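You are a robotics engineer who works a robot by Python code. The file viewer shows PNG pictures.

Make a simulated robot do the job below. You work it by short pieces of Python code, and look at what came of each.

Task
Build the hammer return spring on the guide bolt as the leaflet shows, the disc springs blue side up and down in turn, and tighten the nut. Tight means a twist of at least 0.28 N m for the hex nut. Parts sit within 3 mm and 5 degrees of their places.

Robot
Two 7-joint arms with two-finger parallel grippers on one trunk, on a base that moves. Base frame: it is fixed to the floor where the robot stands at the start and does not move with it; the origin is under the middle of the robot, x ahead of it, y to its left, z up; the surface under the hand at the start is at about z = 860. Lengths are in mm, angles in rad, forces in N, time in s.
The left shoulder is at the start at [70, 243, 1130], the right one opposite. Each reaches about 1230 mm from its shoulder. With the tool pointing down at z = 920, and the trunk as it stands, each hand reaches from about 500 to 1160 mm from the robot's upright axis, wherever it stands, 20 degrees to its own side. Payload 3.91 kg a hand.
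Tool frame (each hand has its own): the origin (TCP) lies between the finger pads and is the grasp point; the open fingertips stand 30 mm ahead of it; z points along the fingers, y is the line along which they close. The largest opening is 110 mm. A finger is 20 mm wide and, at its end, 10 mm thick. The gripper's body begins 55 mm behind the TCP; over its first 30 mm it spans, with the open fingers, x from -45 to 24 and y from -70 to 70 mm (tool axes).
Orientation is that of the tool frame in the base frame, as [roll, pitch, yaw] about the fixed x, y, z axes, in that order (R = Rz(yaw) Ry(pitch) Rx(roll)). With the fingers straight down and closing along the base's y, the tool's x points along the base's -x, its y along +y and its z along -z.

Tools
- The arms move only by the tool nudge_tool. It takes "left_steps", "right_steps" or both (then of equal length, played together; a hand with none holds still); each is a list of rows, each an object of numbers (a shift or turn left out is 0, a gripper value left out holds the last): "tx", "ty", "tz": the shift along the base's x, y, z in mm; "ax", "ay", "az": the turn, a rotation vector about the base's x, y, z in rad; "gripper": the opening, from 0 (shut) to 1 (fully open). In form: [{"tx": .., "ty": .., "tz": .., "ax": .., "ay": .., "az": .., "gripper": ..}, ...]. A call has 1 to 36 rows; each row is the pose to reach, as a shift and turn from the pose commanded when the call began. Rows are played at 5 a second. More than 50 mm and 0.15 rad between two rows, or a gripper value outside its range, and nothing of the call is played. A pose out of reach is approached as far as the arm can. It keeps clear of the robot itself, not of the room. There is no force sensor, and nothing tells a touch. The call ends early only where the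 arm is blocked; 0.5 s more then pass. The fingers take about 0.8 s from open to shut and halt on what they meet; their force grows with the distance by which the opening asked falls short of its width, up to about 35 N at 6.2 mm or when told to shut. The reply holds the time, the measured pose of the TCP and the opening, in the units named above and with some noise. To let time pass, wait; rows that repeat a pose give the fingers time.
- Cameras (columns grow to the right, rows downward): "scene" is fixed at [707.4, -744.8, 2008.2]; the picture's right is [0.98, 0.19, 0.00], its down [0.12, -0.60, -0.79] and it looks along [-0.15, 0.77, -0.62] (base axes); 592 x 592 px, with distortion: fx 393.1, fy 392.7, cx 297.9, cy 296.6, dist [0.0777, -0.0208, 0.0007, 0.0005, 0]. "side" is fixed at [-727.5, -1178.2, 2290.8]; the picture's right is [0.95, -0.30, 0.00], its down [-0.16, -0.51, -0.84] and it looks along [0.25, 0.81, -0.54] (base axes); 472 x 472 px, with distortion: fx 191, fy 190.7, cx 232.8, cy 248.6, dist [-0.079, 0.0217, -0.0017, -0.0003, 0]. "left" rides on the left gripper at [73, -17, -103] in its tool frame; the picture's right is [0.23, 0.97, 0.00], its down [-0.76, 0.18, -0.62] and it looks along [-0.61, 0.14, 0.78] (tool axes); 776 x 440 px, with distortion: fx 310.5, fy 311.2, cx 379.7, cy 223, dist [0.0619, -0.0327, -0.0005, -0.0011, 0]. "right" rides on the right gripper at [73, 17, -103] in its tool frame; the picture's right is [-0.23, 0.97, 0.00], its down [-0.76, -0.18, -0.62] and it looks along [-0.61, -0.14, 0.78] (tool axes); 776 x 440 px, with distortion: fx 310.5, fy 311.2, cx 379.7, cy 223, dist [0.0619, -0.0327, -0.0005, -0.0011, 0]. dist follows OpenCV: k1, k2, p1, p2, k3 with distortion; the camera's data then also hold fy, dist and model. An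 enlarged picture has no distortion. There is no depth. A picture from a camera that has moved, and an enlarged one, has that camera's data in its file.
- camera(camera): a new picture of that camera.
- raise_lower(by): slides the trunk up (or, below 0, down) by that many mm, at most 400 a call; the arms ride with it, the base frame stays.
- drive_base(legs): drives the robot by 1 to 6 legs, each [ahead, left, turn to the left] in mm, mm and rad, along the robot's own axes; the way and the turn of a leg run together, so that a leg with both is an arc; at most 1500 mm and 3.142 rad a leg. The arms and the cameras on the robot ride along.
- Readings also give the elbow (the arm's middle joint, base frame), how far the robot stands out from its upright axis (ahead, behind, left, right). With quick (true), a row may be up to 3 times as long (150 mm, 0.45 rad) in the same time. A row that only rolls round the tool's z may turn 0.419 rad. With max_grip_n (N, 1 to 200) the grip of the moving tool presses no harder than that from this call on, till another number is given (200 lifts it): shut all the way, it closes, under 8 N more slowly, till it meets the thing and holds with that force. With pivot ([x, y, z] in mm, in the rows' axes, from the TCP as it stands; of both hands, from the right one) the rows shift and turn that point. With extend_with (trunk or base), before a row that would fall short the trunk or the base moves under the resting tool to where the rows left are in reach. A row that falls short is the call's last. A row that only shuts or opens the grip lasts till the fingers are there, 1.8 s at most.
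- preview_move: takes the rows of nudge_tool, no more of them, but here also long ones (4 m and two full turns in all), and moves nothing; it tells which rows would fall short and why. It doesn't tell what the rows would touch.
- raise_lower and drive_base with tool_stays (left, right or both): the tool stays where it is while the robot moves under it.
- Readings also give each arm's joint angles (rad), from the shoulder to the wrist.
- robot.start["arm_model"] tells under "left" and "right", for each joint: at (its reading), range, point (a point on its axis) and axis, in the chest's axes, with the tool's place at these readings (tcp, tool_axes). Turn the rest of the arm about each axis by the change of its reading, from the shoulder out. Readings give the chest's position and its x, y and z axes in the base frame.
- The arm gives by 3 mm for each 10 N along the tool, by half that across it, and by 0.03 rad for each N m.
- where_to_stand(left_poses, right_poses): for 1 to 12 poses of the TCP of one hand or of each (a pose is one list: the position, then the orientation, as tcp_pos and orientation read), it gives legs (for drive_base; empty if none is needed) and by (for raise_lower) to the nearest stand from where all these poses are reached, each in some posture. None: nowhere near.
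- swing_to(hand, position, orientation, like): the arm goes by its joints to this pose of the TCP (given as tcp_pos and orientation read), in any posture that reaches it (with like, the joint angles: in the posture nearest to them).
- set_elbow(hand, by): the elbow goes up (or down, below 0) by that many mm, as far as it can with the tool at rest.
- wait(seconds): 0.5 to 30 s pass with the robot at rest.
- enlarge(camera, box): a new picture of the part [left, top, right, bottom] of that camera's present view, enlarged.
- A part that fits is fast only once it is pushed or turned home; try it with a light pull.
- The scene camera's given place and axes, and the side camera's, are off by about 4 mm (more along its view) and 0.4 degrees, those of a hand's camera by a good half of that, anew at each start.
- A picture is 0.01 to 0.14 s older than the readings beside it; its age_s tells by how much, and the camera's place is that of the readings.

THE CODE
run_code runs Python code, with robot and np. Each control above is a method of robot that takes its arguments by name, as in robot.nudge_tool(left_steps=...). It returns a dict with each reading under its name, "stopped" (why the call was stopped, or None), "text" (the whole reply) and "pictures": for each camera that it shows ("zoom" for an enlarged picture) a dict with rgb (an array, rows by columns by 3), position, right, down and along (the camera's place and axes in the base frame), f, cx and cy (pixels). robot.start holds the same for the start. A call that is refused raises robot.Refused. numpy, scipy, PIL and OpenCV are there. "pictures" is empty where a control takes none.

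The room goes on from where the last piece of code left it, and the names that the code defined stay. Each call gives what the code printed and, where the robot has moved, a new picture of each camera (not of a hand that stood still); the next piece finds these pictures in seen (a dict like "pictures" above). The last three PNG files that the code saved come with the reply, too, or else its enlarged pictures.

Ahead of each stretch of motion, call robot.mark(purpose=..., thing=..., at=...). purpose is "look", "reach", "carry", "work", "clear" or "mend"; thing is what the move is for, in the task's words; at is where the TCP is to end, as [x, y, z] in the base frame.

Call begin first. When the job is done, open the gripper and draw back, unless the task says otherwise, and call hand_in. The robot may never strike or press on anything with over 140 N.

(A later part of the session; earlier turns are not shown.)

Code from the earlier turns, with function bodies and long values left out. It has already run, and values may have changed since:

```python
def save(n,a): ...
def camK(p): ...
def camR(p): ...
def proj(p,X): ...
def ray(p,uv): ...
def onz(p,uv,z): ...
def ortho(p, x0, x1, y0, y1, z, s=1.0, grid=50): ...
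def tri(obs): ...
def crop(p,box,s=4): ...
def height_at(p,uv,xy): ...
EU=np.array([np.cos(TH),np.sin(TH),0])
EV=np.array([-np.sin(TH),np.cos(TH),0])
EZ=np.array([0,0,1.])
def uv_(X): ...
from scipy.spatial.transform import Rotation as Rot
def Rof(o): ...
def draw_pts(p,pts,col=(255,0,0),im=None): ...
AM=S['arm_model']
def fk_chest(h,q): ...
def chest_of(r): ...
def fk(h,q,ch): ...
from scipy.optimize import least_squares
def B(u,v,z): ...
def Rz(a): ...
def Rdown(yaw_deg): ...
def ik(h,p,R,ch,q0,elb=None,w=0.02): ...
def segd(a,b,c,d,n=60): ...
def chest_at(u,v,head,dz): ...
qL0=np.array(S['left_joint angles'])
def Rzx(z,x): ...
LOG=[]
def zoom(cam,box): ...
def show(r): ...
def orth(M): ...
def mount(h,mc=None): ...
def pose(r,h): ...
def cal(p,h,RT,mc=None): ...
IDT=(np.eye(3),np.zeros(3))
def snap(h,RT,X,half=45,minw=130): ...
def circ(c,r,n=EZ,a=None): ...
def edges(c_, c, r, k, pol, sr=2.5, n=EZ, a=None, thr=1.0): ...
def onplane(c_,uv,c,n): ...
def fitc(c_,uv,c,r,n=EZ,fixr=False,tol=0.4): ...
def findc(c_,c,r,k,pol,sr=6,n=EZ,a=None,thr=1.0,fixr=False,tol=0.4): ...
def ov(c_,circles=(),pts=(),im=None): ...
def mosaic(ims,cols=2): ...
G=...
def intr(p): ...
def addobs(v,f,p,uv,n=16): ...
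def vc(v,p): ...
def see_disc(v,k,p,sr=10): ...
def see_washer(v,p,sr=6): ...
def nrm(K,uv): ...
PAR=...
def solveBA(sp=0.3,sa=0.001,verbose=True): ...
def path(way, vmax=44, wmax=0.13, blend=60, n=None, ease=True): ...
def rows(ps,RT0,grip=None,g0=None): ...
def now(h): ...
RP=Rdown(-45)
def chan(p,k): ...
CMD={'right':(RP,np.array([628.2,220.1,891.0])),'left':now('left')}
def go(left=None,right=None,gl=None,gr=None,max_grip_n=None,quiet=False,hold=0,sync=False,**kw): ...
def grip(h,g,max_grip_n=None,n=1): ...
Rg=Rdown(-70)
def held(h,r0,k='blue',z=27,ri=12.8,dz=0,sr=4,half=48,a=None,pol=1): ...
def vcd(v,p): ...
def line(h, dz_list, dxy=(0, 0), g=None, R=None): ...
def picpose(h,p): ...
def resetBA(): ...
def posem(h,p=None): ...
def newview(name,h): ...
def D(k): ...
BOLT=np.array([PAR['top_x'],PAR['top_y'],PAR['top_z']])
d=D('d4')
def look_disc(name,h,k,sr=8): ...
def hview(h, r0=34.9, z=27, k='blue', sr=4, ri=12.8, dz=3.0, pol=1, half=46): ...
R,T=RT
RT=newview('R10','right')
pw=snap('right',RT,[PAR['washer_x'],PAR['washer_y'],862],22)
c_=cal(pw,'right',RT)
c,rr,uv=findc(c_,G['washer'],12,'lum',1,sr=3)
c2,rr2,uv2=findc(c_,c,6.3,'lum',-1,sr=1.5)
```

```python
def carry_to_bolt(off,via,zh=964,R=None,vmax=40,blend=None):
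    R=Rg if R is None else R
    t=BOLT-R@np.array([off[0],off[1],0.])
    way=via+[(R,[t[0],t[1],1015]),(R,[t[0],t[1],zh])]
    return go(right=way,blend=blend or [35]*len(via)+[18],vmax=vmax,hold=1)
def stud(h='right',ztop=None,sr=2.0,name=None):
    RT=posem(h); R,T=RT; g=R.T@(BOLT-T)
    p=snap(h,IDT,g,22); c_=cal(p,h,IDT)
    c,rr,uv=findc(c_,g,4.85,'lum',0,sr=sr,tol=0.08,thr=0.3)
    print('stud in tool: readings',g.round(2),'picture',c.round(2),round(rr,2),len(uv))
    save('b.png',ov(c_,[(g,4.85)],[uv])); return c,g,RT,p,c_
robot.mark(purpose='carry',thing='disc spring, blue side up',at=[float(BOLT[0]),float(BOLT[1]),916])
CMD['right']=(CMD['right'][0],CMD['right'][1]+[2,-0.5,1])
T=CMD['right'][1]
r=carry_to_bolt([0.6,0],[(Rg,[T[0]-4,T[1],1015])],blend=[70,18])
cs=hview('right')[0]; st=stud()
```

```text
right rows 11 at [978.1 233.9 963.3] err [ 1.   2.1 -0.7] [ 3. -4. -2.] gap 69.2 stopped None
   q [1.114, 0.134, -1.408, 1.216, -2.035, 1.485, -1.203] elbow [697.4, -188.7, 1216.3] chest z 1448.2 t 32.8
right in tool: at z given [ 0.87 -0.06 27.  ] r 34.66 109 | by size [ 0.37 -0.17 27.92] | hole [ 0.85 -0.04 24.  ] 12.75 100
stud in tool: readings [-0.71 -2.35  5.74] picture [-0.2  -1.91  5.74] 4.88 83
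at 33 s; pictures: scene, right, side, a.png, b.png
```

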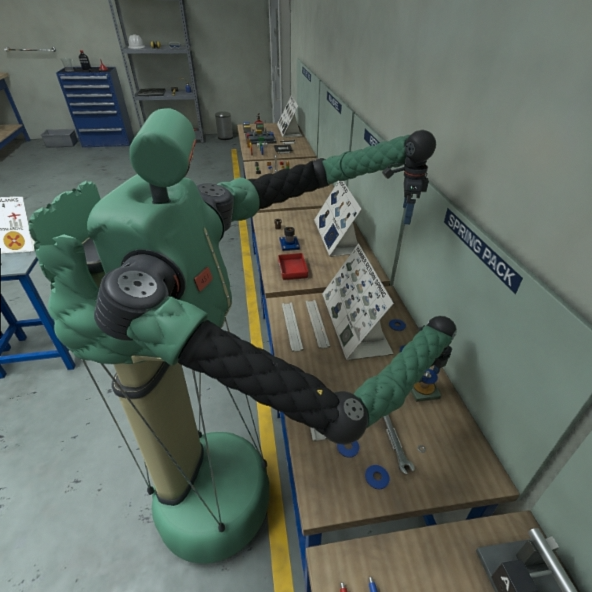

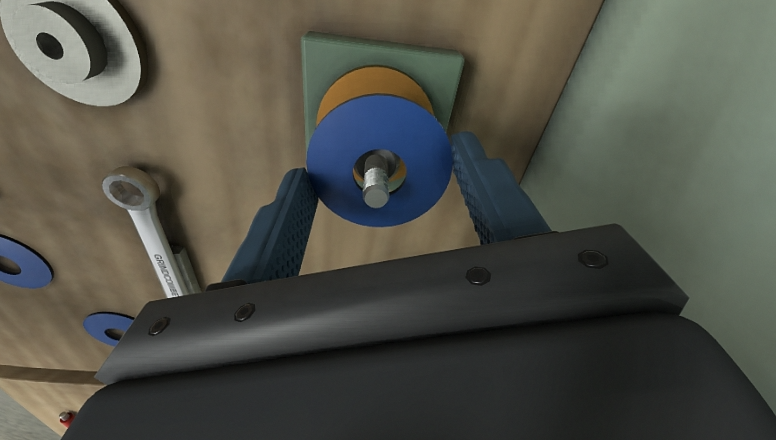

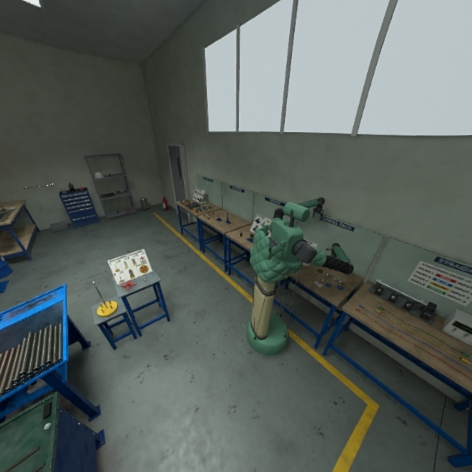

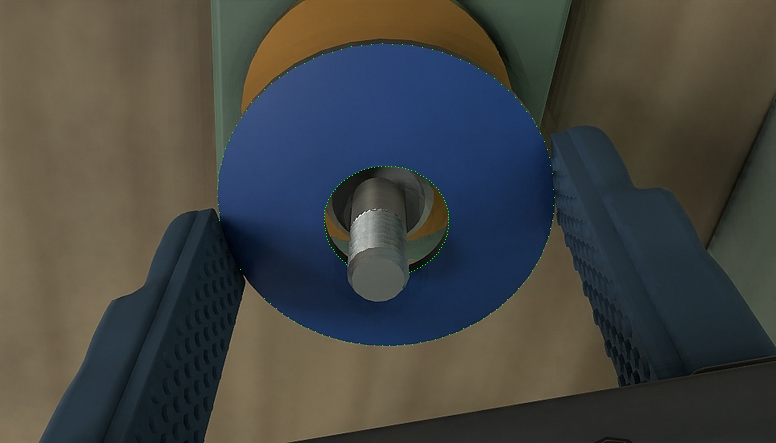

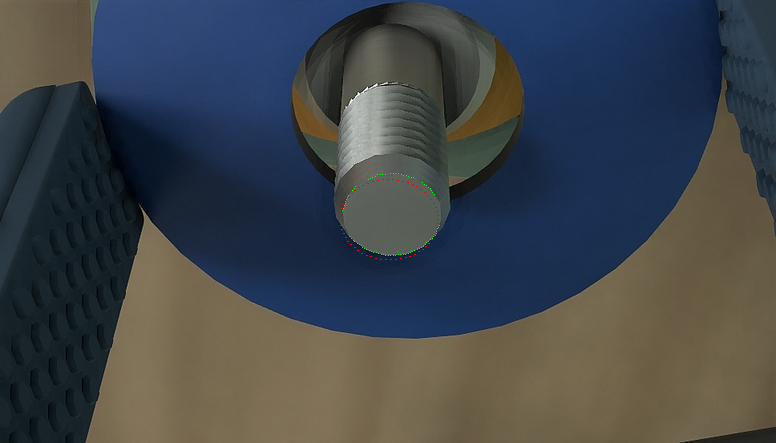

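```python
def lower_disc(st,off,zend,g=None):
    c,gg,(R,T)=st[:3]
    d=R@np.array([c[0]-off[0],c[1]-off[1],0]); dz=zend-T[2]; print('shift',d.round(2),'dz',round(dz,1))
    n=max(2,int(np.ceil((-dz-14)/12)))
    zs=[-1,-5,-9,-14] if dz<-17 else [dz*0.1,dz*0.4,dz*0.7]
    if dz<-17: zs+=list(np.linspace(-14,dz+1.5,n+1)[1:]) if dz<-22 else []
    zs.append(dz)
    return line('right',zs,dxy=d[:2])
r=lower_disc(st,[0.6,-0.1],916.3)
cs=hview('right')[0]; print(posem('right')[1])
```

```text
shift [-0.88 -1.77 -0.01] dz -47.1
right at [976.3 231.4 918.3] err [0.1 1.3 1.4] [ 7. -5. -3.] gap 69.2 stopped None t 34.8
right in tool: at z given [ 0.92 -0.   27.  ] r 34.52 93 | by size [ 0.13 -0.18 28.45] | hole [ 0.19  0.26 24.  ] 13.28 53
[976.21582718 231.79100003 918.31822617]
at 35 s; pictures: scene, right, side, a.png
```

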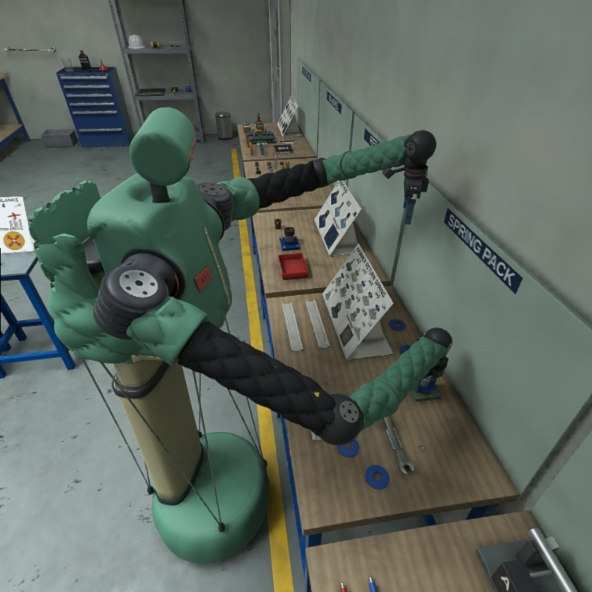

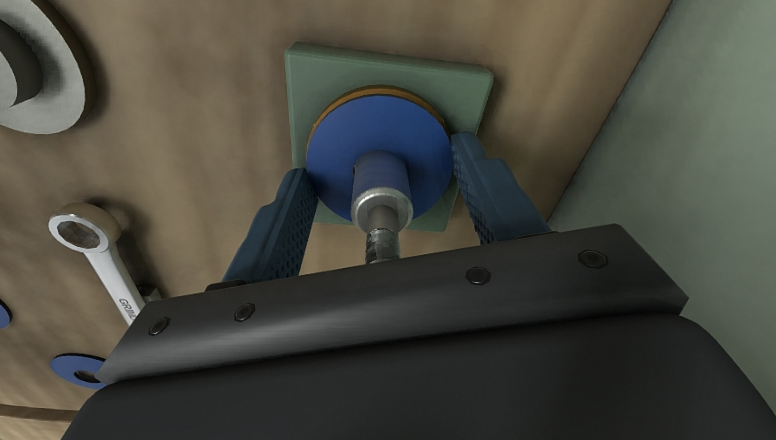

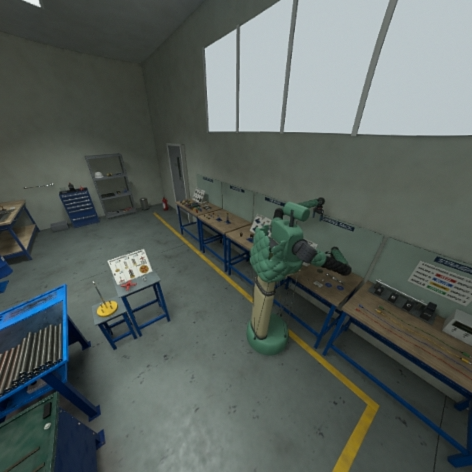

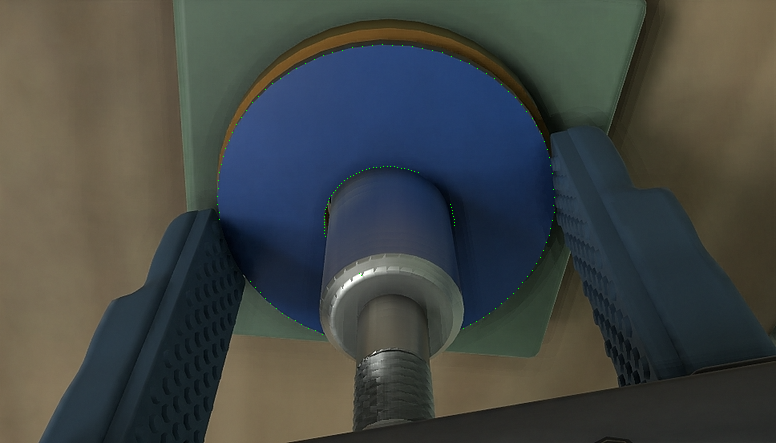

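```python
def simulate(h,q,ps,ch,sub=4):
    q=np.array(q,float); lo,hi=np.array(AM[h]['range']).T; out=[]
    p0,R0,_,_=fk(h,q,ch); Rs,Ts=ps[0]; offp=R0.T@(Ts-p0); offR=R0.T@Rs
    for R,T in ps:
        for _ in range(8):
            p,Rq,pts,axs=fk(h,q,ch); p=p+Rq@offp; Rq=Rq@offR
            e=np.r_[(T-p)/1000,0.3*Rot.from_matrix(R@Rq.T).as_rotvec()]
            J=np.r_[np.cross(axs,(p-pts)/1000).T,0.3*axs.T]
            dq=J.T@np.linalg.solve(J@J.T+1e-6*np.eye(6),e)
            bad=((q+dq)<lo)|((q+dq)>hi)
            if bad.any(): J[:,bad]=0; dq=J.T@np.linalg.solve(J@J.T+1e-6*np.eye(6),e)
            q=np.clip(q+dq,lo,hi)
        out.append((q.copy(),fk(h,q,ch)[2],np.linalg.norm(e)*1000))
    return out
# how well does a minimum-norm model foretell the right arm?
for i,j,way in [(1,2,[(RP,np.array([645,204,1030.])),(RP,np.array([624,221.3,951.7]))])]:
    o=simulate('right',LOG[i]['right_joint angles'],[pose(LOG[i],'right')]+path([pose(LOG[i],'right')]+way),chest_of(LOG[i])); print(o[-1][0].round(2),LOG[j]['right_joint angles'])
for i in range(2,len(LOG)-1):
    a,b=pose(LOG[i],'right'),pose(LOG[i+1],'right')
    if np.linalg.norm(a[1]-b[1])>40:
        o=simulate('right',LOG[i]['right_joint angles'],[a]+path([a,b]),chest_of(LOG[i])); print(i,o[-1][0].round(2),LOG[i+1]['right_joint angles'],round(o[-1][1][3][2]),LOG[i+1]['right_elbow'][2])
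ch=chest_of(LOG[-1]); E0,E1=B(916,66,1123),B(911,490,1123)
HC=B(990,-80,1230); RLh=Rzx(-EV,-EU); RRh=Rzx(EV,EZ); RL=Rdown(0)
for k in('d1','d2','d3'):
    d=D(k); print(k)
    qp,e=ik('left',[d[0]-10,d[1],897],RL,ch,qL0,elb=B(500,600,2200),w=0.01)
    up=[(RL,np.array([d[0],d[1],890.]))]; top=(RL,np.array([d[0],d[1],1160.])+8*EU)
    o=simulate('left',qp,up+path(up+[top]),ch); print(' pick',qp.round(2),'clear',round(segd(o[0][1][3],o[0][1][5],E0,E1)),'top',o[-1][0].round(2),o[-1][1][3].round())
    o=simulate('left',qp,up+path(up+[(RL,np.array([d[0],d[1],1000.])+8*EU),(Rot.from_rotvec(-EU*1.0).as_matrix()@RL,B(1035,30,1180)),(RLh,HC+28*EV)]),ch)
    print(' handover',o[-1][0].round(2),o[-1][1][3].round(),'max err',round(max(x[2] for x in o),1),'min clear',round(min(segd(x[1][3],x[1][5],E0,E1) for x in o)))
a=now('right'); o=simulate('right',LOG[-1]['right_joint angles'],[a]+path([a,(Rg,a[1]+[0,0,80]),(RRh,HC-90*EV)]),ch); print('right',o[-1][0].round(2),o[-1][1][3].round(),round(max(x[2] for x in o),1))
print((Rot.from_rotvec(-EU*np.pi/2).as_matrix()@RL-RLh).round(2))
```

```text
[ 0.99  0.3  -1.63  1.99 -2.18  1.6  -1.  ] [0.986, 0.305, -1.627, 1.993, -2.183, 1.592, -1.005]
2 [ 0.95  0.3  -1.67  1.91 -2.23  1.52 -1.06] [0.949, 0.298, -1.672, 1.909, -2.231, 1.518, -1.054] 1139 1142.5
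4 [ 0.78  0.38 -1.65  2.11 -2.4   1.64 -0.53] [0.794, 0.379, -1.663, 2.112, -2.393, 1.627, -0.524] 1084 1085.1
7 [ 1.13  0.14 -1.39  1.24 -2.01  1.53 -1.2 ] [1.129, 0.145, -1.379, 1.26, -2.026, 1.538, -1.19] 1229 1228.7
8 [ 1.07  0.11 -1.42  1.14 -2.08  1.44 -1.24] [1.072, 0.11, -1.431, 1.148, -2.065, 1.433, -1.239] 1194 1195.9
10 [ 1.11  0.28 -1.38  1.05 -1.99  1.39 -1.51] [1.11, 0.276, -1.377, 1.051, -1.995, 1.4, -1.508] 1222 1216.4
14 [ 1.11  0.13 -1.41  1.21 -2.04  1.49 -1.21] [1.114, 0.134, -1.408, 1.216, -2.035, 1.485, -1.203] 1215 1216.3
15 [ 1.08  0.12 -1.43  1.17 -2.06  1.43 -1.22] [1.065, 0.12, -1.415, 1.162, -2.072, 1.433, -1.232] 1197 1190.4
d1
 pick [ 1.7   0.57 -2.57  1.52  1.8  -0.66  1.13] clear 74 top [ 2.09  0.7  -2.53  1.73  1.94 -0.95  1.07] [ 598.  667. 1635.]
 handover [ 0.89  1.   -1.1   1.79  2.85 -0.51 -0.08] [ 472.  771. 1260.] max err 0.0 min clear 74
d2
 pick [ 1.71  0.82 -2.57  1.55  1.74 -0.69  0.95] clear 77 top [ 2.14  0.97 -2.55  1.75  1.82 -1.05  0.91] [ 499.  770. 1597.]
 handover [ 0.89  1.   -1.1   1.79  2.84 -0.51 -0.08] [ 472.  771. 1259.] max err 0.0 min clear 77
d3
 pick [ 1.72  1.04 -2.57  1.5   1.76 -0.71  0.69] clear 69 top [ 2.2   1.24 -2.55  1.71  1.72 -1.18  0.69] [ 388.  840. 1540.]
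 handover [ 0.9   1.   -1.11  1.79  2.85 -0.51 -0.09] [ 473.  771. 1261.] max err 0.0 min clear 69
right [ 0.82  0.21 -0.62  1.28 -1.03  1.38 -1.25] [ 623. -240. 1110.] 0.0
[[ 0. -0. -0.]
 [ 0.  0.  0.]
 [-0.  0. -0.]]
at 35 s; pictures: none, as the robot has not moved
```

```python
def hand_frames(tilt):
    RLh=Rot.from_rotvec(-EU*np.radians(90-tilt)).as_matrix()@RL
    zl=RLh[:,2]; RRh=Rzx(-zl,EZ); return RLh,RRh
def lane_way(d,RLh,HC):
    return [(RL,np.array([d[0],d[1],1000.])+8*EU),(RL,B(1038,0.5*(uv_(d)[1]+20),1150)),(RLh,HC-28*RLh[:,2])]
for tilt in(0,15,25,35):
  for HC in(B(1000,-80,1200),):
    RLh,RRh=hand_frames(tilt); q=None; print('tilt',tilt)
    for k,k2 in(('d1','d2'),('d2','d3')):
        d=D(k); up=[(RL,np.array([d[0],d[1],890.]))]
        if q is None: q,e=ik('left',[d[0]-10,d[1],897],RL,ch,qL0,elb=B(700,1200,2600),w=0.01); print('  start',q.round(2))
        o=simulate('left',q,up+path(up+lane_way(d,RLh,HC)),ch); qh=o[-1][0]
        d2=D(k2); w=lane_way(d2,RLh,HC)[::-1]+[(RL,np.array([d2[0],d2[1],890.]))]
        o2=simulate('left',qh,[w[0]]+path(w),ch); q=o2[-1][0]
        print('  ',k,'handover',qh.round(2),o[-1][1][3].round(),'max q5',round(max(x[0][4] for x in o),2),'back',q.round(2),'clear',round(min(segd(x[1][3],x[1][5],E0,E1) for x in o+o2)))
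    a=now('right'); o=simulate('right',LOG[-1]['right_joint angles'],[a]+path([a,(Rg,a[1]+[0,0,80]),(RRh,HC-90*RRh[:,2])]),ch); print('   right',o[-1][0].round(2),o[-1][1][3].round(),o[-1][1][5].round(),round(max(x[2] for x in o),1))
```

```text
tilt 0
  start [ 1.69  0.58 -2.55  1.52  1.79 -0.67  1.14]
   d1 handover [ 0.82  0.96 -1.04  1.74  2.8  -0.55 -0.08] [ 471.  759. 1233.] max q5 2.8 back [ 1.43  0.98 -2.09  1.55  1.49 -0.94  0.96] clear 59
   d2 handover [ 0.86  0.97 -1.09  1.74  2.86 -0.54 -0.13] [ 474.  763. 1244.] max q5 2.86 back [ 1.43  1.16 -2.11  1.5   1.55 -0.91  0.71] clear 52
   right [ 0.82  0.19 -0.63  1.22 -1.03  1.4  -1.31] [ 622. -230. 1107.] [1059.   -5. 1203.] 0.0
tilt 15
  start [ 1.69  0.58 -2.55  1.52  1.79 -0.67  1.14]
   d1 handover [ 1.28  1.03 -1.55  1.78  2.74 -0.45  0.09] [ 506.  781. 1359.] max q5 2.74 back [ 1.7   0.82 -2.55  1.55  1.74 -0.69  0.95] clear 74
   d2 handover [ 1.29  1.03 -1.57  1.78  2.77 -0.45  0.07] [ 507.  781. 1363.] max q5 2.77 back [ 1.71  1.05 -2.55  1.5   1.75 -0.73  0.69] clear 68
   right [ 0.74  0.12 -0.55  1.14 -0.88  1.43 -1.43] [ 599. -195. 1075.] [1056.    4. 1128.] 0.0
tilt 25
  start [ 1.69  0.58 -2.55  1.52  1.79 -0.67  1.14]
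   d1 handover [ 1.5   1.02 -1.78  1.8   2.53 -0.44  0.36] [ 524.  777. 1418.] max q5 2.53 back [ 1.7   0.82 -2.56  1.55  1.74 -0.69  0.95] clear 74
   d2 handover [ 1.51  1.02 -1.78  1.8   2.54 -0.44  0.35] [ 525.  777. 1420.] max q5 2.54 back [ 1.7   1.05 -2.54  1.5   1.75 -0.73  0.69] clear 68
   right [ 0.7   0.06 -0.5   1.07 -0.78  1.46 -1.49] [ 586. -167. 1060.] [1050.   19. 1081.] 0.0
tilt 35
  start [ 1.69  0.58 -2.55  1.52  1.79 -0.67  1.14]
   d1 handover [ 1.7   0.97 -1.97  1.81  2.35 -0.47  0.61] [ 543.  763. 1476.] max q5 2.35 back [ 1.7   0.82 -2.55  1.55  1.74 -0.69  0.95] clear 74
   d2 handover [ 1.69  0.97 -1.97  1.81  2.34 -0.47  0.61] [ 543.  763. 1475.] max q5 2.34 back [ 1.71  1.05 -2.55  1.5   1.75 -0.72  0.69] clear 68
   right [ 0.67  0.   -0.46  1.01 -0.68  1.51 -1.55] [ 574. -135. 1048.] [1042.   42. 1038.] 0.0
at 35 s; pictures: none, as the robot has not moved
```

```python
RLh,RRh=hand_frames(22); HC=B(1000,-80,1200)
d=D('d1'); qp,e=ik('left',[d[0]-10,d[1],897],RL,ch,qL0,elb=B(700,1200,2600),w=0.01)
up=[(RL,np.array([d[0],d[1],890.]))]; TOP=B(1025,72,1200)
qtop=simulate('left',qp,up+path(up+[(RL,TOP)]),ch)[-1][0]; print(qtop.round(2))
q0=np.array(LOG[-1]['left_joint angles'])
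for s in np.linspace(0,1,7):
    p_,R_,pts,_=fk('left',q0+s*(qtop-q0),ch); p_=p_+[10,0,-7]; print(round(s,2),uv_(p_),round(p_[2]),R_[:,2].round(2),'wrist',uv_(pts[5]),round(pts[5][2]),'elbow',pts[3].round())
R,T=CMD['right']
robot.mark(purpose='carry',thing='disc spring, blue side up',at=[float(BOLT[0]),float(BOLT[1]),916])
r=line('right',[-1.5])
robot.mark(purpose='clear',thing='disc spring',at=[float(x) for x in HC-100*RRh[:,2]])
r=grip('right',0.8)
r=go(right=[(Rg,CMD['right'][1]+[0,0,95]),(RRh,HC-100*RRh[:,2])],blend=30,vmax=40,wmax=0.135)
save('b.png',zoom('scene',[375,335,475,435])['rgb'])
```

```text
[ 2.14  0.72 -2.5   1.75  1.95 -1.01  1.07]
0.0 [953. 176.] 1433 [ 0.01  0.   -1.  ] wrist [943. 180.] 1630 elbow [ 493.  797. 1413.]
0.17 [958. 104.] 1389 [-0.03 -0.05 -1.  ] wrist [956. 115.] 1586 elbow [ 525.  777. 1439.]
0.33 [958.  50.] 1343 [-0.06 -0.07 -1.  ] wrist [963.  63.] 1539 elbow [ 552.  757. 1471.]
0.5 [960.  17.] 1297 [-0.08 -0.08 -0.99] wrist [970.  30.] 1493 elbow [ 571.  736. 1510.]
0.67 [970.   9.] 1254 [-0.08 -0.07 -0.99] wrist [979.  20.] 1450 elbow [ 583.  716. 1553.]
0.83 [992.  27.] 1220 [-0.05 -0.04 -1.  ] wrist [995.  35.] 1416 elbow [ 587.  696. 1600.]
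1.0 [1025.   72.] 1200 [ 0. -0. -1.] wrist [1016.   76.] 1397 elbow [ 582.  676. 1650.]
right at [976.9 231.3 915.8] err [0.7 1.2 0.4] [ 7. -5. -3.] gap 69.2 stopped None t 35.3
right grip at [975.8 229.2 915.5] err [-0.4 -0.9  0.1] [ 6. -4. -5.] gap 88.3 stopped None t 36.1
right rows 19 at [1000.8  182.3 1163.1] err [2.  2.6 0.6] [-4.  2.  0.] gap 88.3 stopped None
   q [0.717, 0.075, -0.508, 1.096, -0.817, 1.461, -1.466] elbow [585.8, -176.1, 1065.6] chest z 1449.8 t 40.3
at 40 s; pictures: scene, right, side, b.png
```

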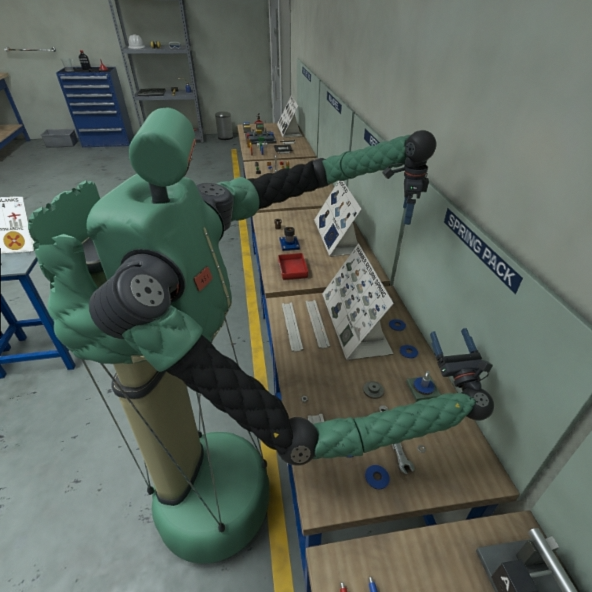

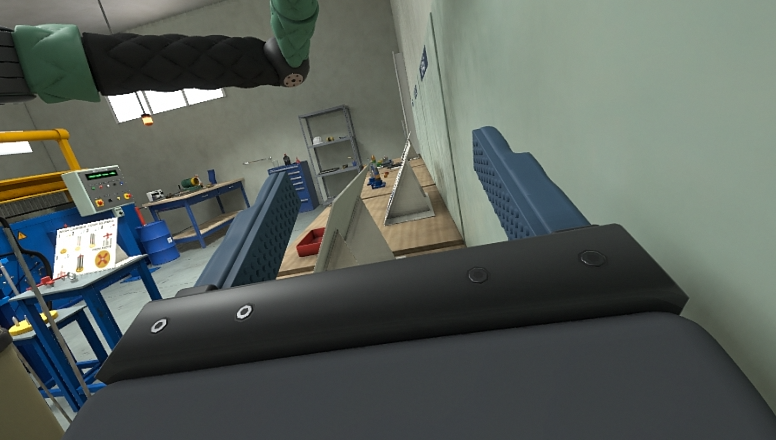

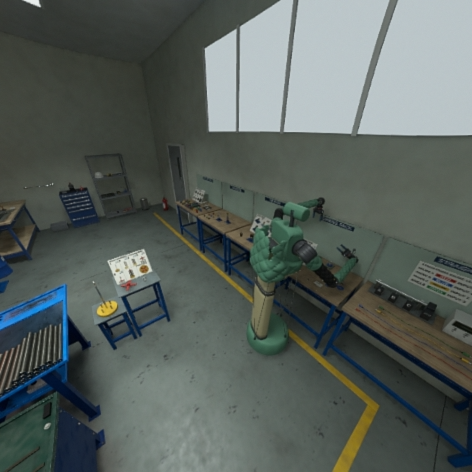

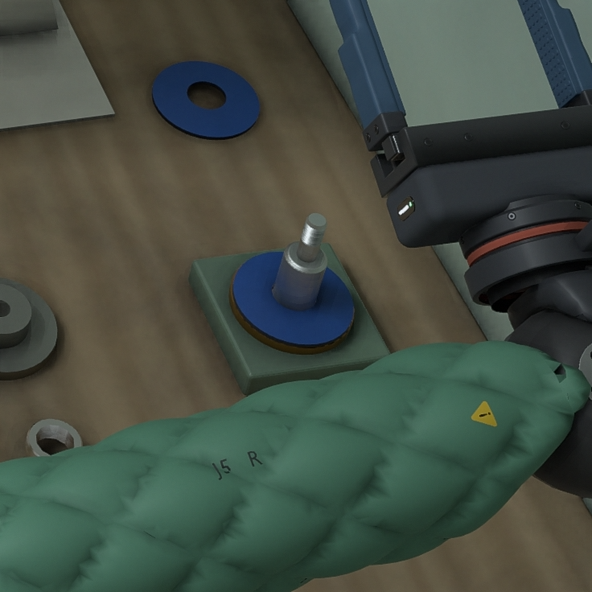

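```python
d=D('d1')
robot.mark(purpose='reach',thing='disc spring',at=[float(d[0]),float(d[1]),890])
r=robot.swing_to(hand='left',position=[float(x) for x in TOP],orientation=[float(x) for x in Rot.from_matrix(RL).as_euler('xyz')],like=[float(x) for x in qtop]); LOG.append(r); show(r)
CMD['left']=(RL,TOP); print(now('left')[1]-TOP,1000*Rot.from_matrix(now('left')[0]@RL.T).as_rotvec())
def clearance(h,way):
    o=simulate(h,LOG[-1][h+'_joint angles'],[now(h)]+path([now(h)]+way),chest_of(LOG[-1]))
    print('foretold: least forearm-axis to leaflet',round(min(segd(x[1][3],x[1][5]+[9,0,-5],E0,E1) for x in o)),'end q',o[-1][0].round(2),'elbow',o[-1][1][3].round(),'err',round(max(x[2] for x in o),1))
clearance('left',[(RL,B(1032,70,1100)),(RL,B(1030,70,990)),(RL,np.array([d[0],d[1],890]))])
c,RT=look_disc('L11','left','d1')
```

```text
t 44.0 stopped None
left [939.3, 418.1, 1199.8] [1026.   72.] [3.141, -0.004, -2.797] gap 110.0 q [1.967, 0.85, -2.215, 1.754, 1.772, -1.196, 1.127] elbow [565.4, 717.3, 1574.1]
right [1000.9, 181.9, 1162.7] [1003. -171.] [-0.01, -1.19, -1.212] gap 88.3 q [0.717, 0.075, -0.506, 1.103, -0.82, 1.457, -1.461] elbow [586.3, -175.3, 1059.9]
chest [152.6, 92.8, 1447.0] base [139.6, 89.4, 0.002]
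[ 0.74051401 -0.12851561 -0.2       ] [-0.8023075   3.96327722 -4.47437602]
foretold: least forearm-axis to leaflet 70 end q [ 1.57  0.7  -2.3   1.53  1.59 -0.84  1.18] elbow [ 642.  661. 1420.] err 0.0
L11 d1 at [935.7 415.3 862.9] 34.85 120 [935.8 415.3 865.9] 12.76 120 vs model [ 0.6 -0.   0. ] in tool [  2.07  -1.8  336.49]
at 44 s; pictures: scene, left, side, a.png
```

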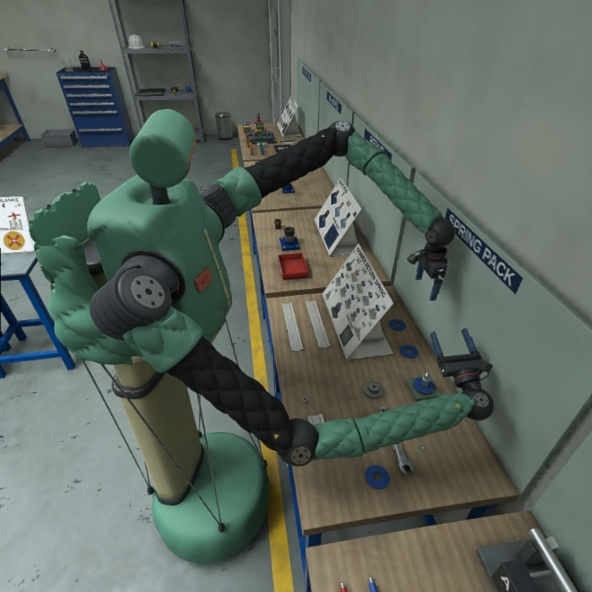

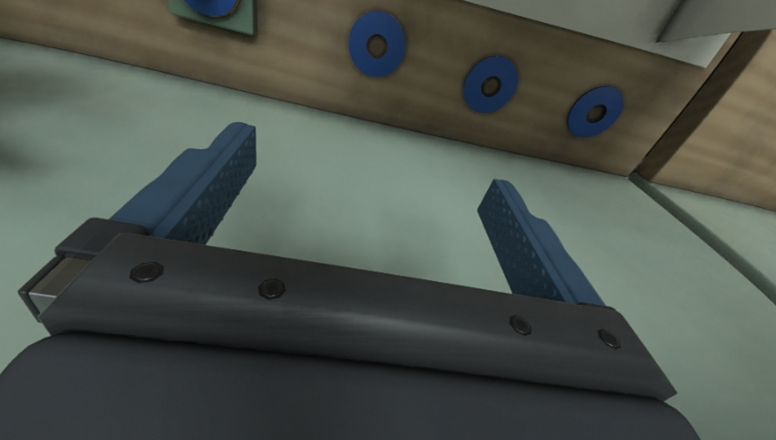

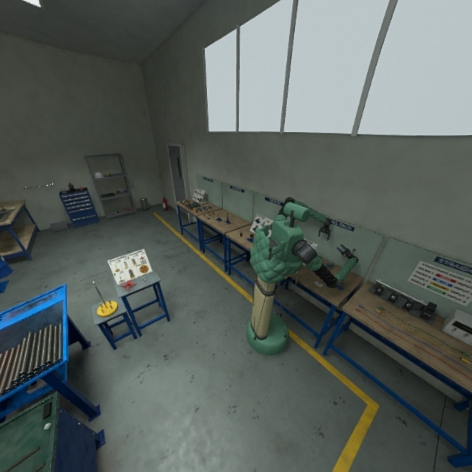

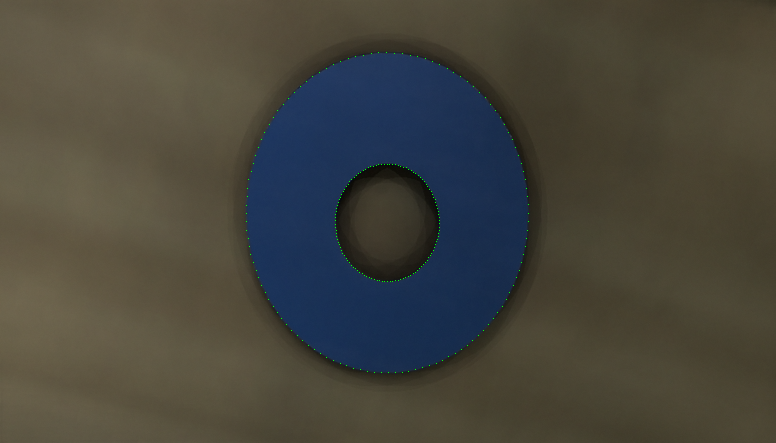

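```python
for k in('d2','d3'):
    p=snap('left',RT,D(k),48); c_=cal(p,'left',RT); c,rr,uv=findc(c_,D(k),34.9,'blue',1,sr=6); c2,rr2,uv2=findc(c_,c+[0,0,3],12.8,'blue',-1,sr=3); print(k,(c-D(k)).round(1),round(rr,2)); addobs('L11',k+'_o',p,uv); addobs('L11',k+'_i',p,uv2)
solveBA(0.6,0.0012,verbose=False)
d=D('d1'); print(d)
r=go(left=[(RL,B(1035,70,1110)),(RL,B(1033,70,975)),(RL,[d[0],d[1],922])],gl=0.8,sync=True,blend=25,vmax=34,hold=1)
c,RT=look_disc('L12','left','d1')
save('b.png',zoom('right',[280,100,480,280])['rgb'])
```

```text
d2 [ 0.9 -0.1  0. ] 34.85
d3 [ 1.2 -0.2  0. ] 34.84
[935.23407546 415.30030459 862.76692586]
left rows 11 at [933.7 415.6 924.6] err [-1.5  0.3  2.6] [-1. -1.  5.] gap 88.0 stopped None
   q [1.541, 0.764, -2.175, 1.569, 1.534, -0.939, 1.18] elbow [616.1, 683.9, 1416.4] chest z 1450.3 t 46.8
L12 d1 at [934.7 414.9 862.8] 34.74 120 [934.7 414.9 865.8] 12.73 120 vs model [-0.5 -0.4  0. ] in tool [-0.92 -0.79 60.89]
at 47 s; pictures: scene, left, side, a.png, b.png
```

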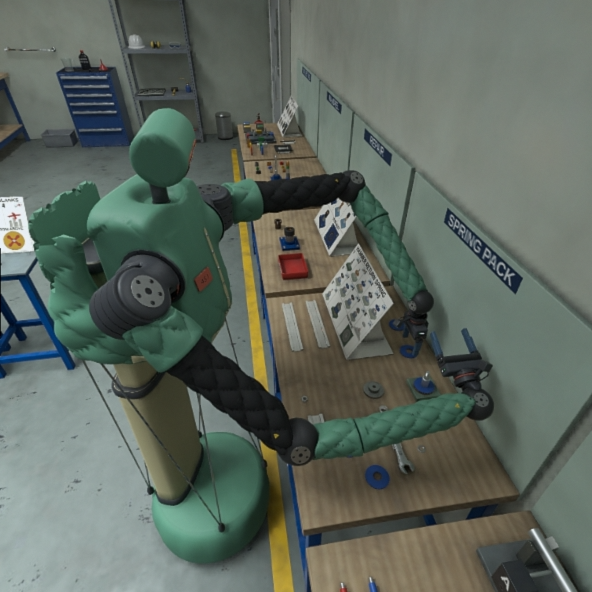

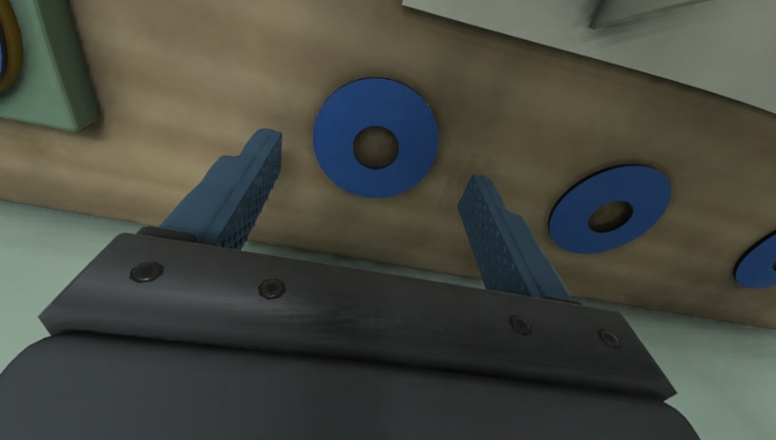

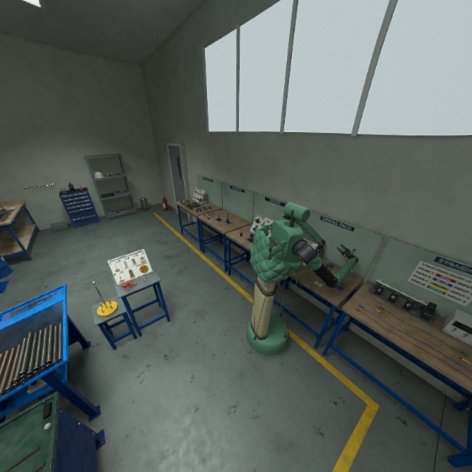

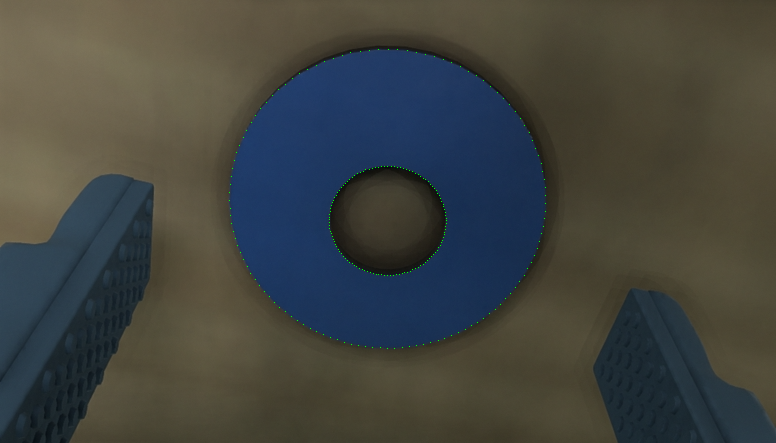

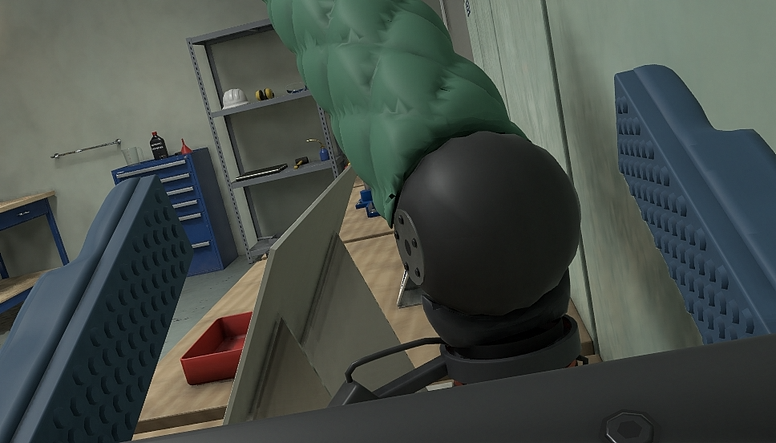

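```python
R,T=RT
clearance('left',[(RL,np.array([c[0],c[1],890]))])
def descend(h,c,RT,R,extra=1.5,ztouch=890.3):
    Rm,T=RT; CMD[h]=(Rm,T); dz=ztouch-extra-T[2]
    return line(h,[dz*0.18,dz*0.54,dz*0.84,dz*0.97,dz],dxy=(c-T)[:2],R=R)
r=descend('left',c,RT,RL)
cs=hview('left')[0]; print(posem('left')[1]); print(LOG[-1]['left_joint angles'],LOG[-1]['left_elbow'])
```

```text
foretold: least forearm-axis to leaflet 69 end q [ 1.49  0.74 -2.18  1.52  1.53 -0.9   1.17] elbow [ 630.  676. 1397.] err 0.0
left at [935.6 415.6 889.5] err [0.9 0.7 0.7] [0. 1. 5.] gap 87.9 stopped None t 48.1
left in tool: at z given [ 0.73  0.42 27.  ] r 34.79 120 | by size [ 0.49  0.47 27.42] | hole [ 0.73  0.43 24.  ] 12.75 120
[935.67047709 415.27956456 888.74991032]
[1.485, 0.74, -2.164, 1.515, 1.522, -0.913, 1.169] [625.0, 673.8, 1392.8]
at 48 s; pictures: scene, left, side, a.png
```

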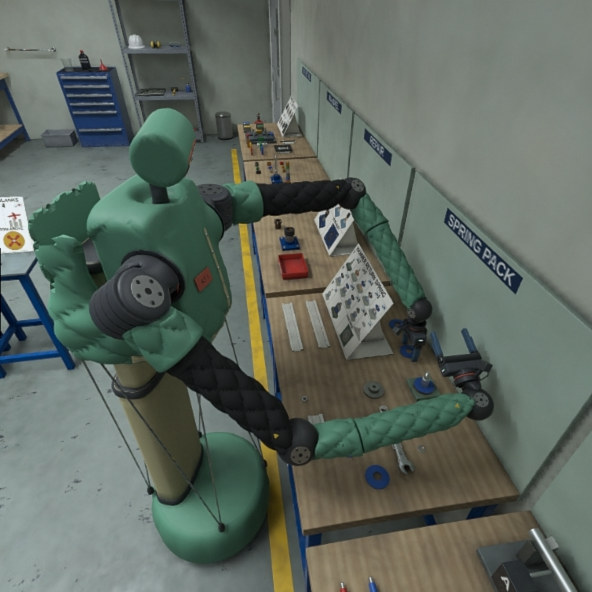

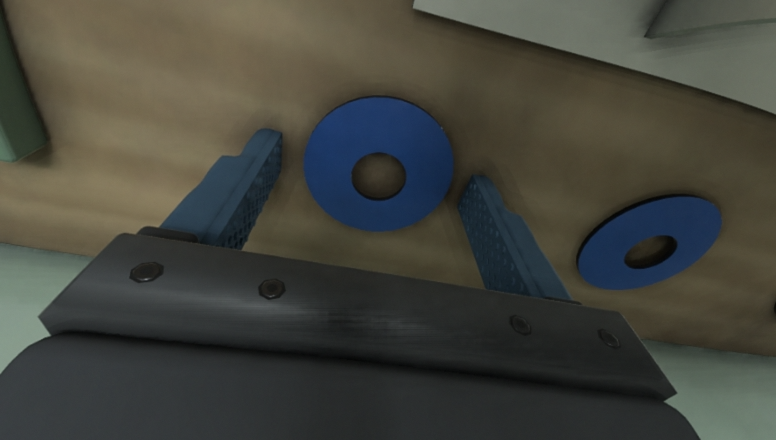

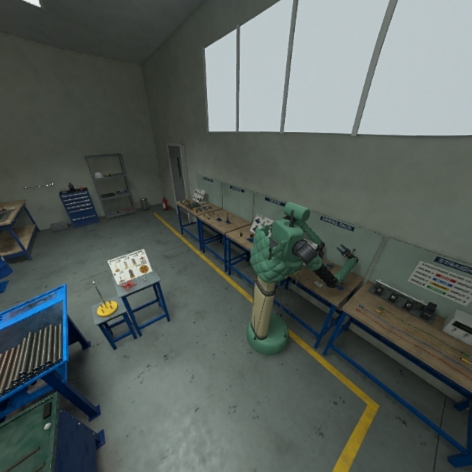

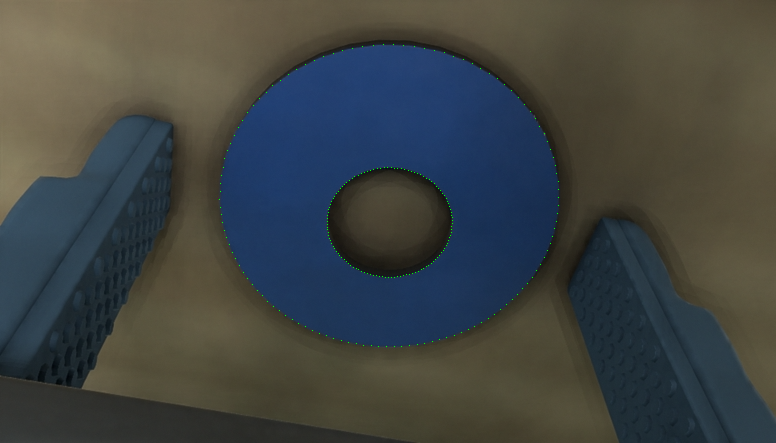

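```python
r=grip('left',0.0); cs=hview('left')[0]
offL=np.array([cs[0],cs[1],28.5])
robot.mark(purpose='carry',thing='disc spring, to turn it over',at=[float(x) for x in HC-RLh@offL])
d=D('d1')
way=[(RL,np.array([d[0],d[1],985.])+12*EU),(Rot.from_rotvec(-EU*0.25).as_matrix()@RL,B(1034,45,1110)),(RLh,HC-RLh@offL)]
clearance('left',way)
r=go(left=way,blend=[30,50],vmax=38,hold=1)
cs=hview('left')[0]
RTr=posem('right'); RTl=posem('left'); g=RTr[0].T@(RTl[1]+RTl[0]@np.array([cs[0],cs[1],30.3])-RTr[1]); print('disc in right tool by readings',g, 'axis',RTr[0].T@RTl[0][:,2])
p=snap('right',IDT,g,50); c_=cal(p,'right',IDT); save('b.png',ov(c_,[(g,35),(g+[0,0,3],12.8)]))
```

```text
left grip at [936.8 415.1 890.3] err [2.1 0.2 1.5] [ 6. -3. -4.] gap 67.3 stopped None t 49.2
left in tool: at z given [ 1.31 -0.23 27.  ] r 34.67 104 | by size [ 0.84 -0.12 27.84] | hole [ 1.26 -0.18 24.  ] 12.72 120
foretold: least forearm-axis to leaflet 70 end q [ 1.28  1.03 -1.51  1.79  2.41 -0.49  0.43] elbow [ 507.  779. 1365.] err 0.0
left rows 15 at [ 959.8  292.9 1212. ] err [1.  0.9 1.4] [1. 0. 5.] gap 67.3 stopped None
   q [1.279, 1.025, -1.491, 1.796, 2.367, -0.492, 0.464] elbow [504.8, 772.3, 1365.0] chest z 1448.4 t 52.6
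left in tool: at z given [ 1.67 -0.14 27.  ] r 34.38 100 | by size [ 0.6   0.11 28.96] | hole [ 1.38 -0.16 24.  ] 12.78 119
disc in right tool by readings [ 0.26717969 -0.8501679  96.83968162] axis [-0.00395359  0.00285651 -0.9999881 ]
at 53 s; pictures: scene, left, side, a.png, b.png
```

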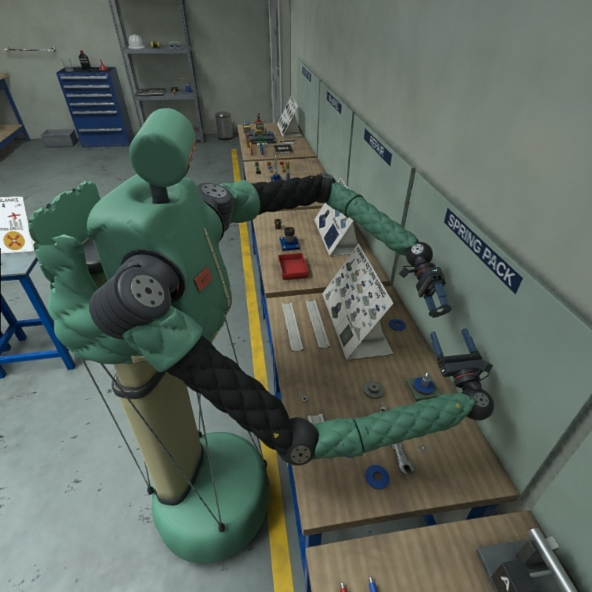

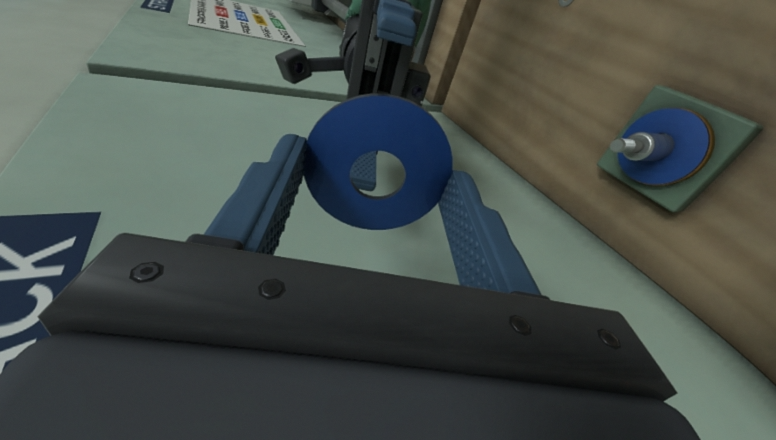

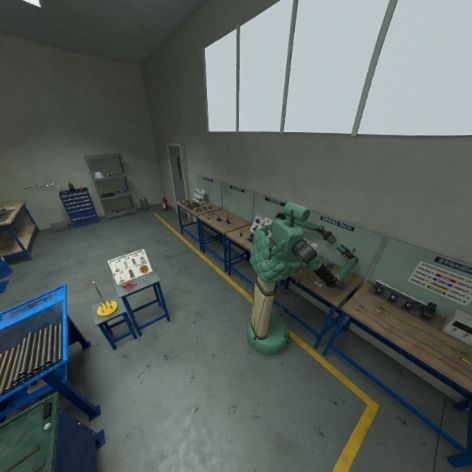

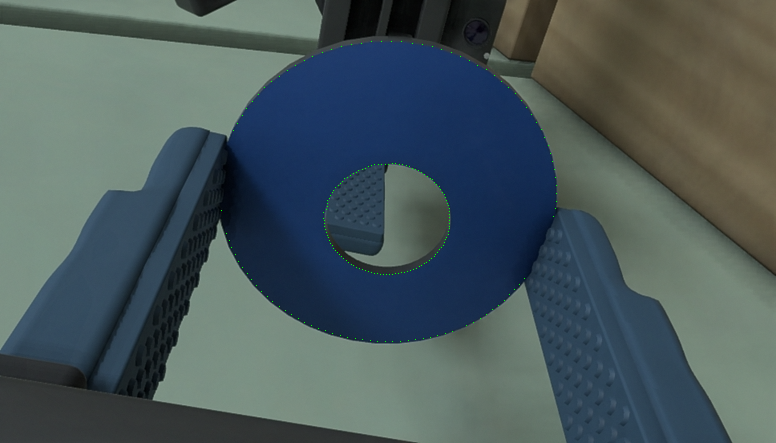

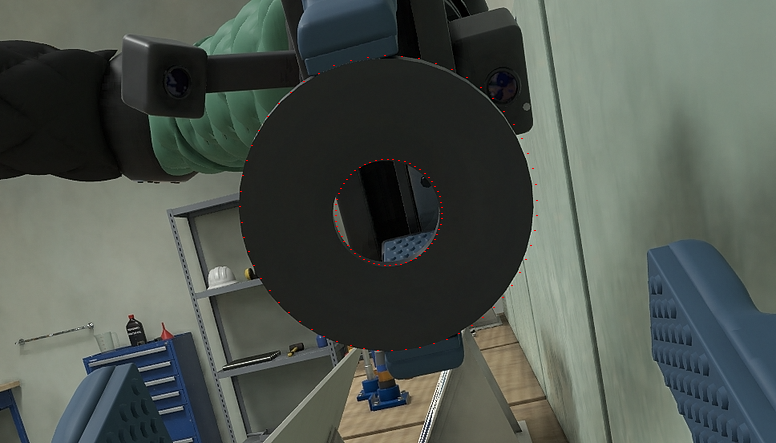

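```python
def fit3(c_,sets,c0,n0=EZ):
    # sets: (pixels, radius, offset along the normal); free centre and tilt
    def f(x):
        n=np.array([x[3],x[4],1.]); n/=np.linalg.norm(n); out=[]
        for uv,r_,dz in sets:
            cc=x[:3]+n*dz; X=onplane(c_,uv,cc,n); out.append(np.linalg.norm(X-cc,axis=1)-r_)
        return np.concatenate(out)
    s=least_squares(f,np.r_[c0,0,0],loss='soft_l1',f_scale=0.1); return s.x[:3],np.degrees(s.x[3:]),np.sqrt(np.mean(s.fun**2))
def dark(g,sr=3):
    p=snap('right',IDT,g,48); c_=cal(p,'right',IDT)
    c,rr,uv=findc(c_,g,35,'lum',-1,sr=sr,tol=0.25,thr=1.5); o=np.array(c_['position']); cs=o+(c-o)*34.9/rr
    print('dark face at z given',c.round(2),round(rr,2),len(uv),'by size',cs.round(2)); save('b.png',ov(c_,[],[uv])); return cs,c_,uv
cs,c_,uv=dark(g)
print(fit3(c_,[(uv,34.9,0)],cs))
hv=hview('left'); print(fit3(hv[2],[(hv[3],34.8,0),(hv[4],12.77,-3.0)],hv[0]))
save('c.png',zoom('scene',[400,280,480,360])['rgb'])
```

```text
dark face at z given [ 4.000e-02 -1.420e+00  9.684e+01] 34.74 114 by size [-0.3  -1.51 97.78]
(array([-0.32265053, -1.51211849, 97.88910416]), array([-0.15301053,  0.0009891 ]), np.float64(0.05505969578701915))
left in tool: at z given [ 1.67 -0.13 27.  ] r 34.38 100 | by size [ 0.61  0.11 28.94] | hole [ 1.38 -0.16 24.  ] 12.78 119
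(array([ 1.07052372, -0.04485059, 27.75671256]), array([0.78816604, 0.1983684 ]), np.float64(0.16605965467675274))
at 53 s; pictures: b.png, a.png, c.png
```

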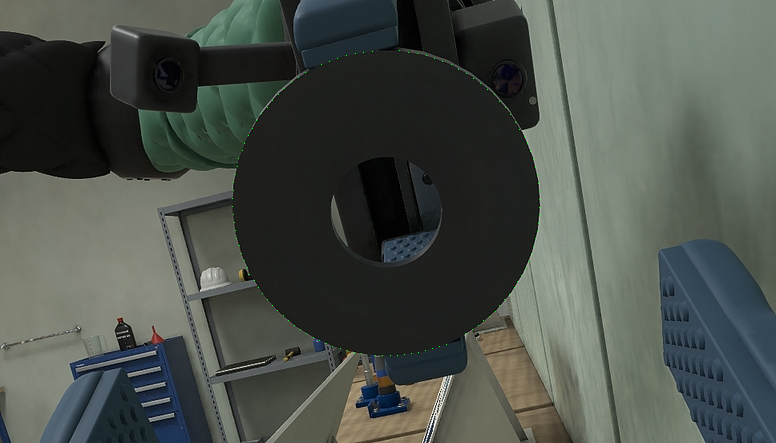

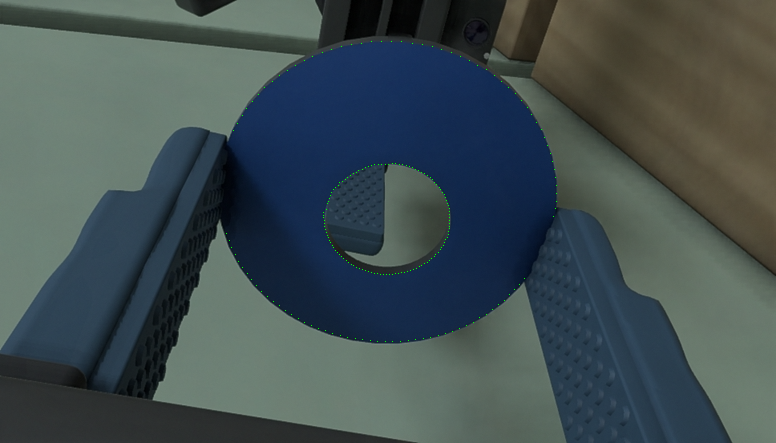

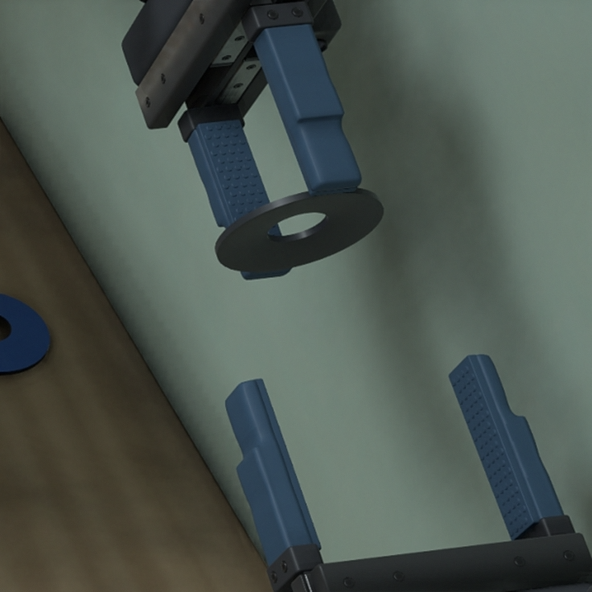

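```python
def take(cs,zgoal=23.5):
    R,T=CMD['right']; dlt=R@np.array([cs[0],cs[1],cs[2]-zgoal])
    robot.mark(purpose='reach',thing='disc spring, hand-over',at=[float(x) for x in T+dlt])
    return go(right=[(R,T+dlt)],vmax=22,hold=1)
r=take(np.array([-0.2,-1.5,97.5]))
cs,c_,uv=dark([0,0,23.5],sr=4)
RTr=posem('right'); RTl=posem('left'); print('by readings',RTr[0].T@(RTl[1]+RTl[0]@np.array([1,0,30.5])-RTr[1]))
```

```text
right rows 6 at [ 974.   244.8 1190.8] err [0.1 1.1 0.7] [-4.  2.  0.] gap 88.3 stopped None
   q [0.702, 0.026, -0.539, 1.182, -0.855, 1.36, -1.428] elbow [580.6, -147.3, 1056.4] chest z 1448.4 t 54.5
dark face at z given [-0.37  1.9  23.5 ] 34.74 110 by size [-0.7   1.84 24.1 ]
by readings [-0.1634549   2.01764363 22.38983735]
at 54 s; pictures: scene, right, side, b.png
```

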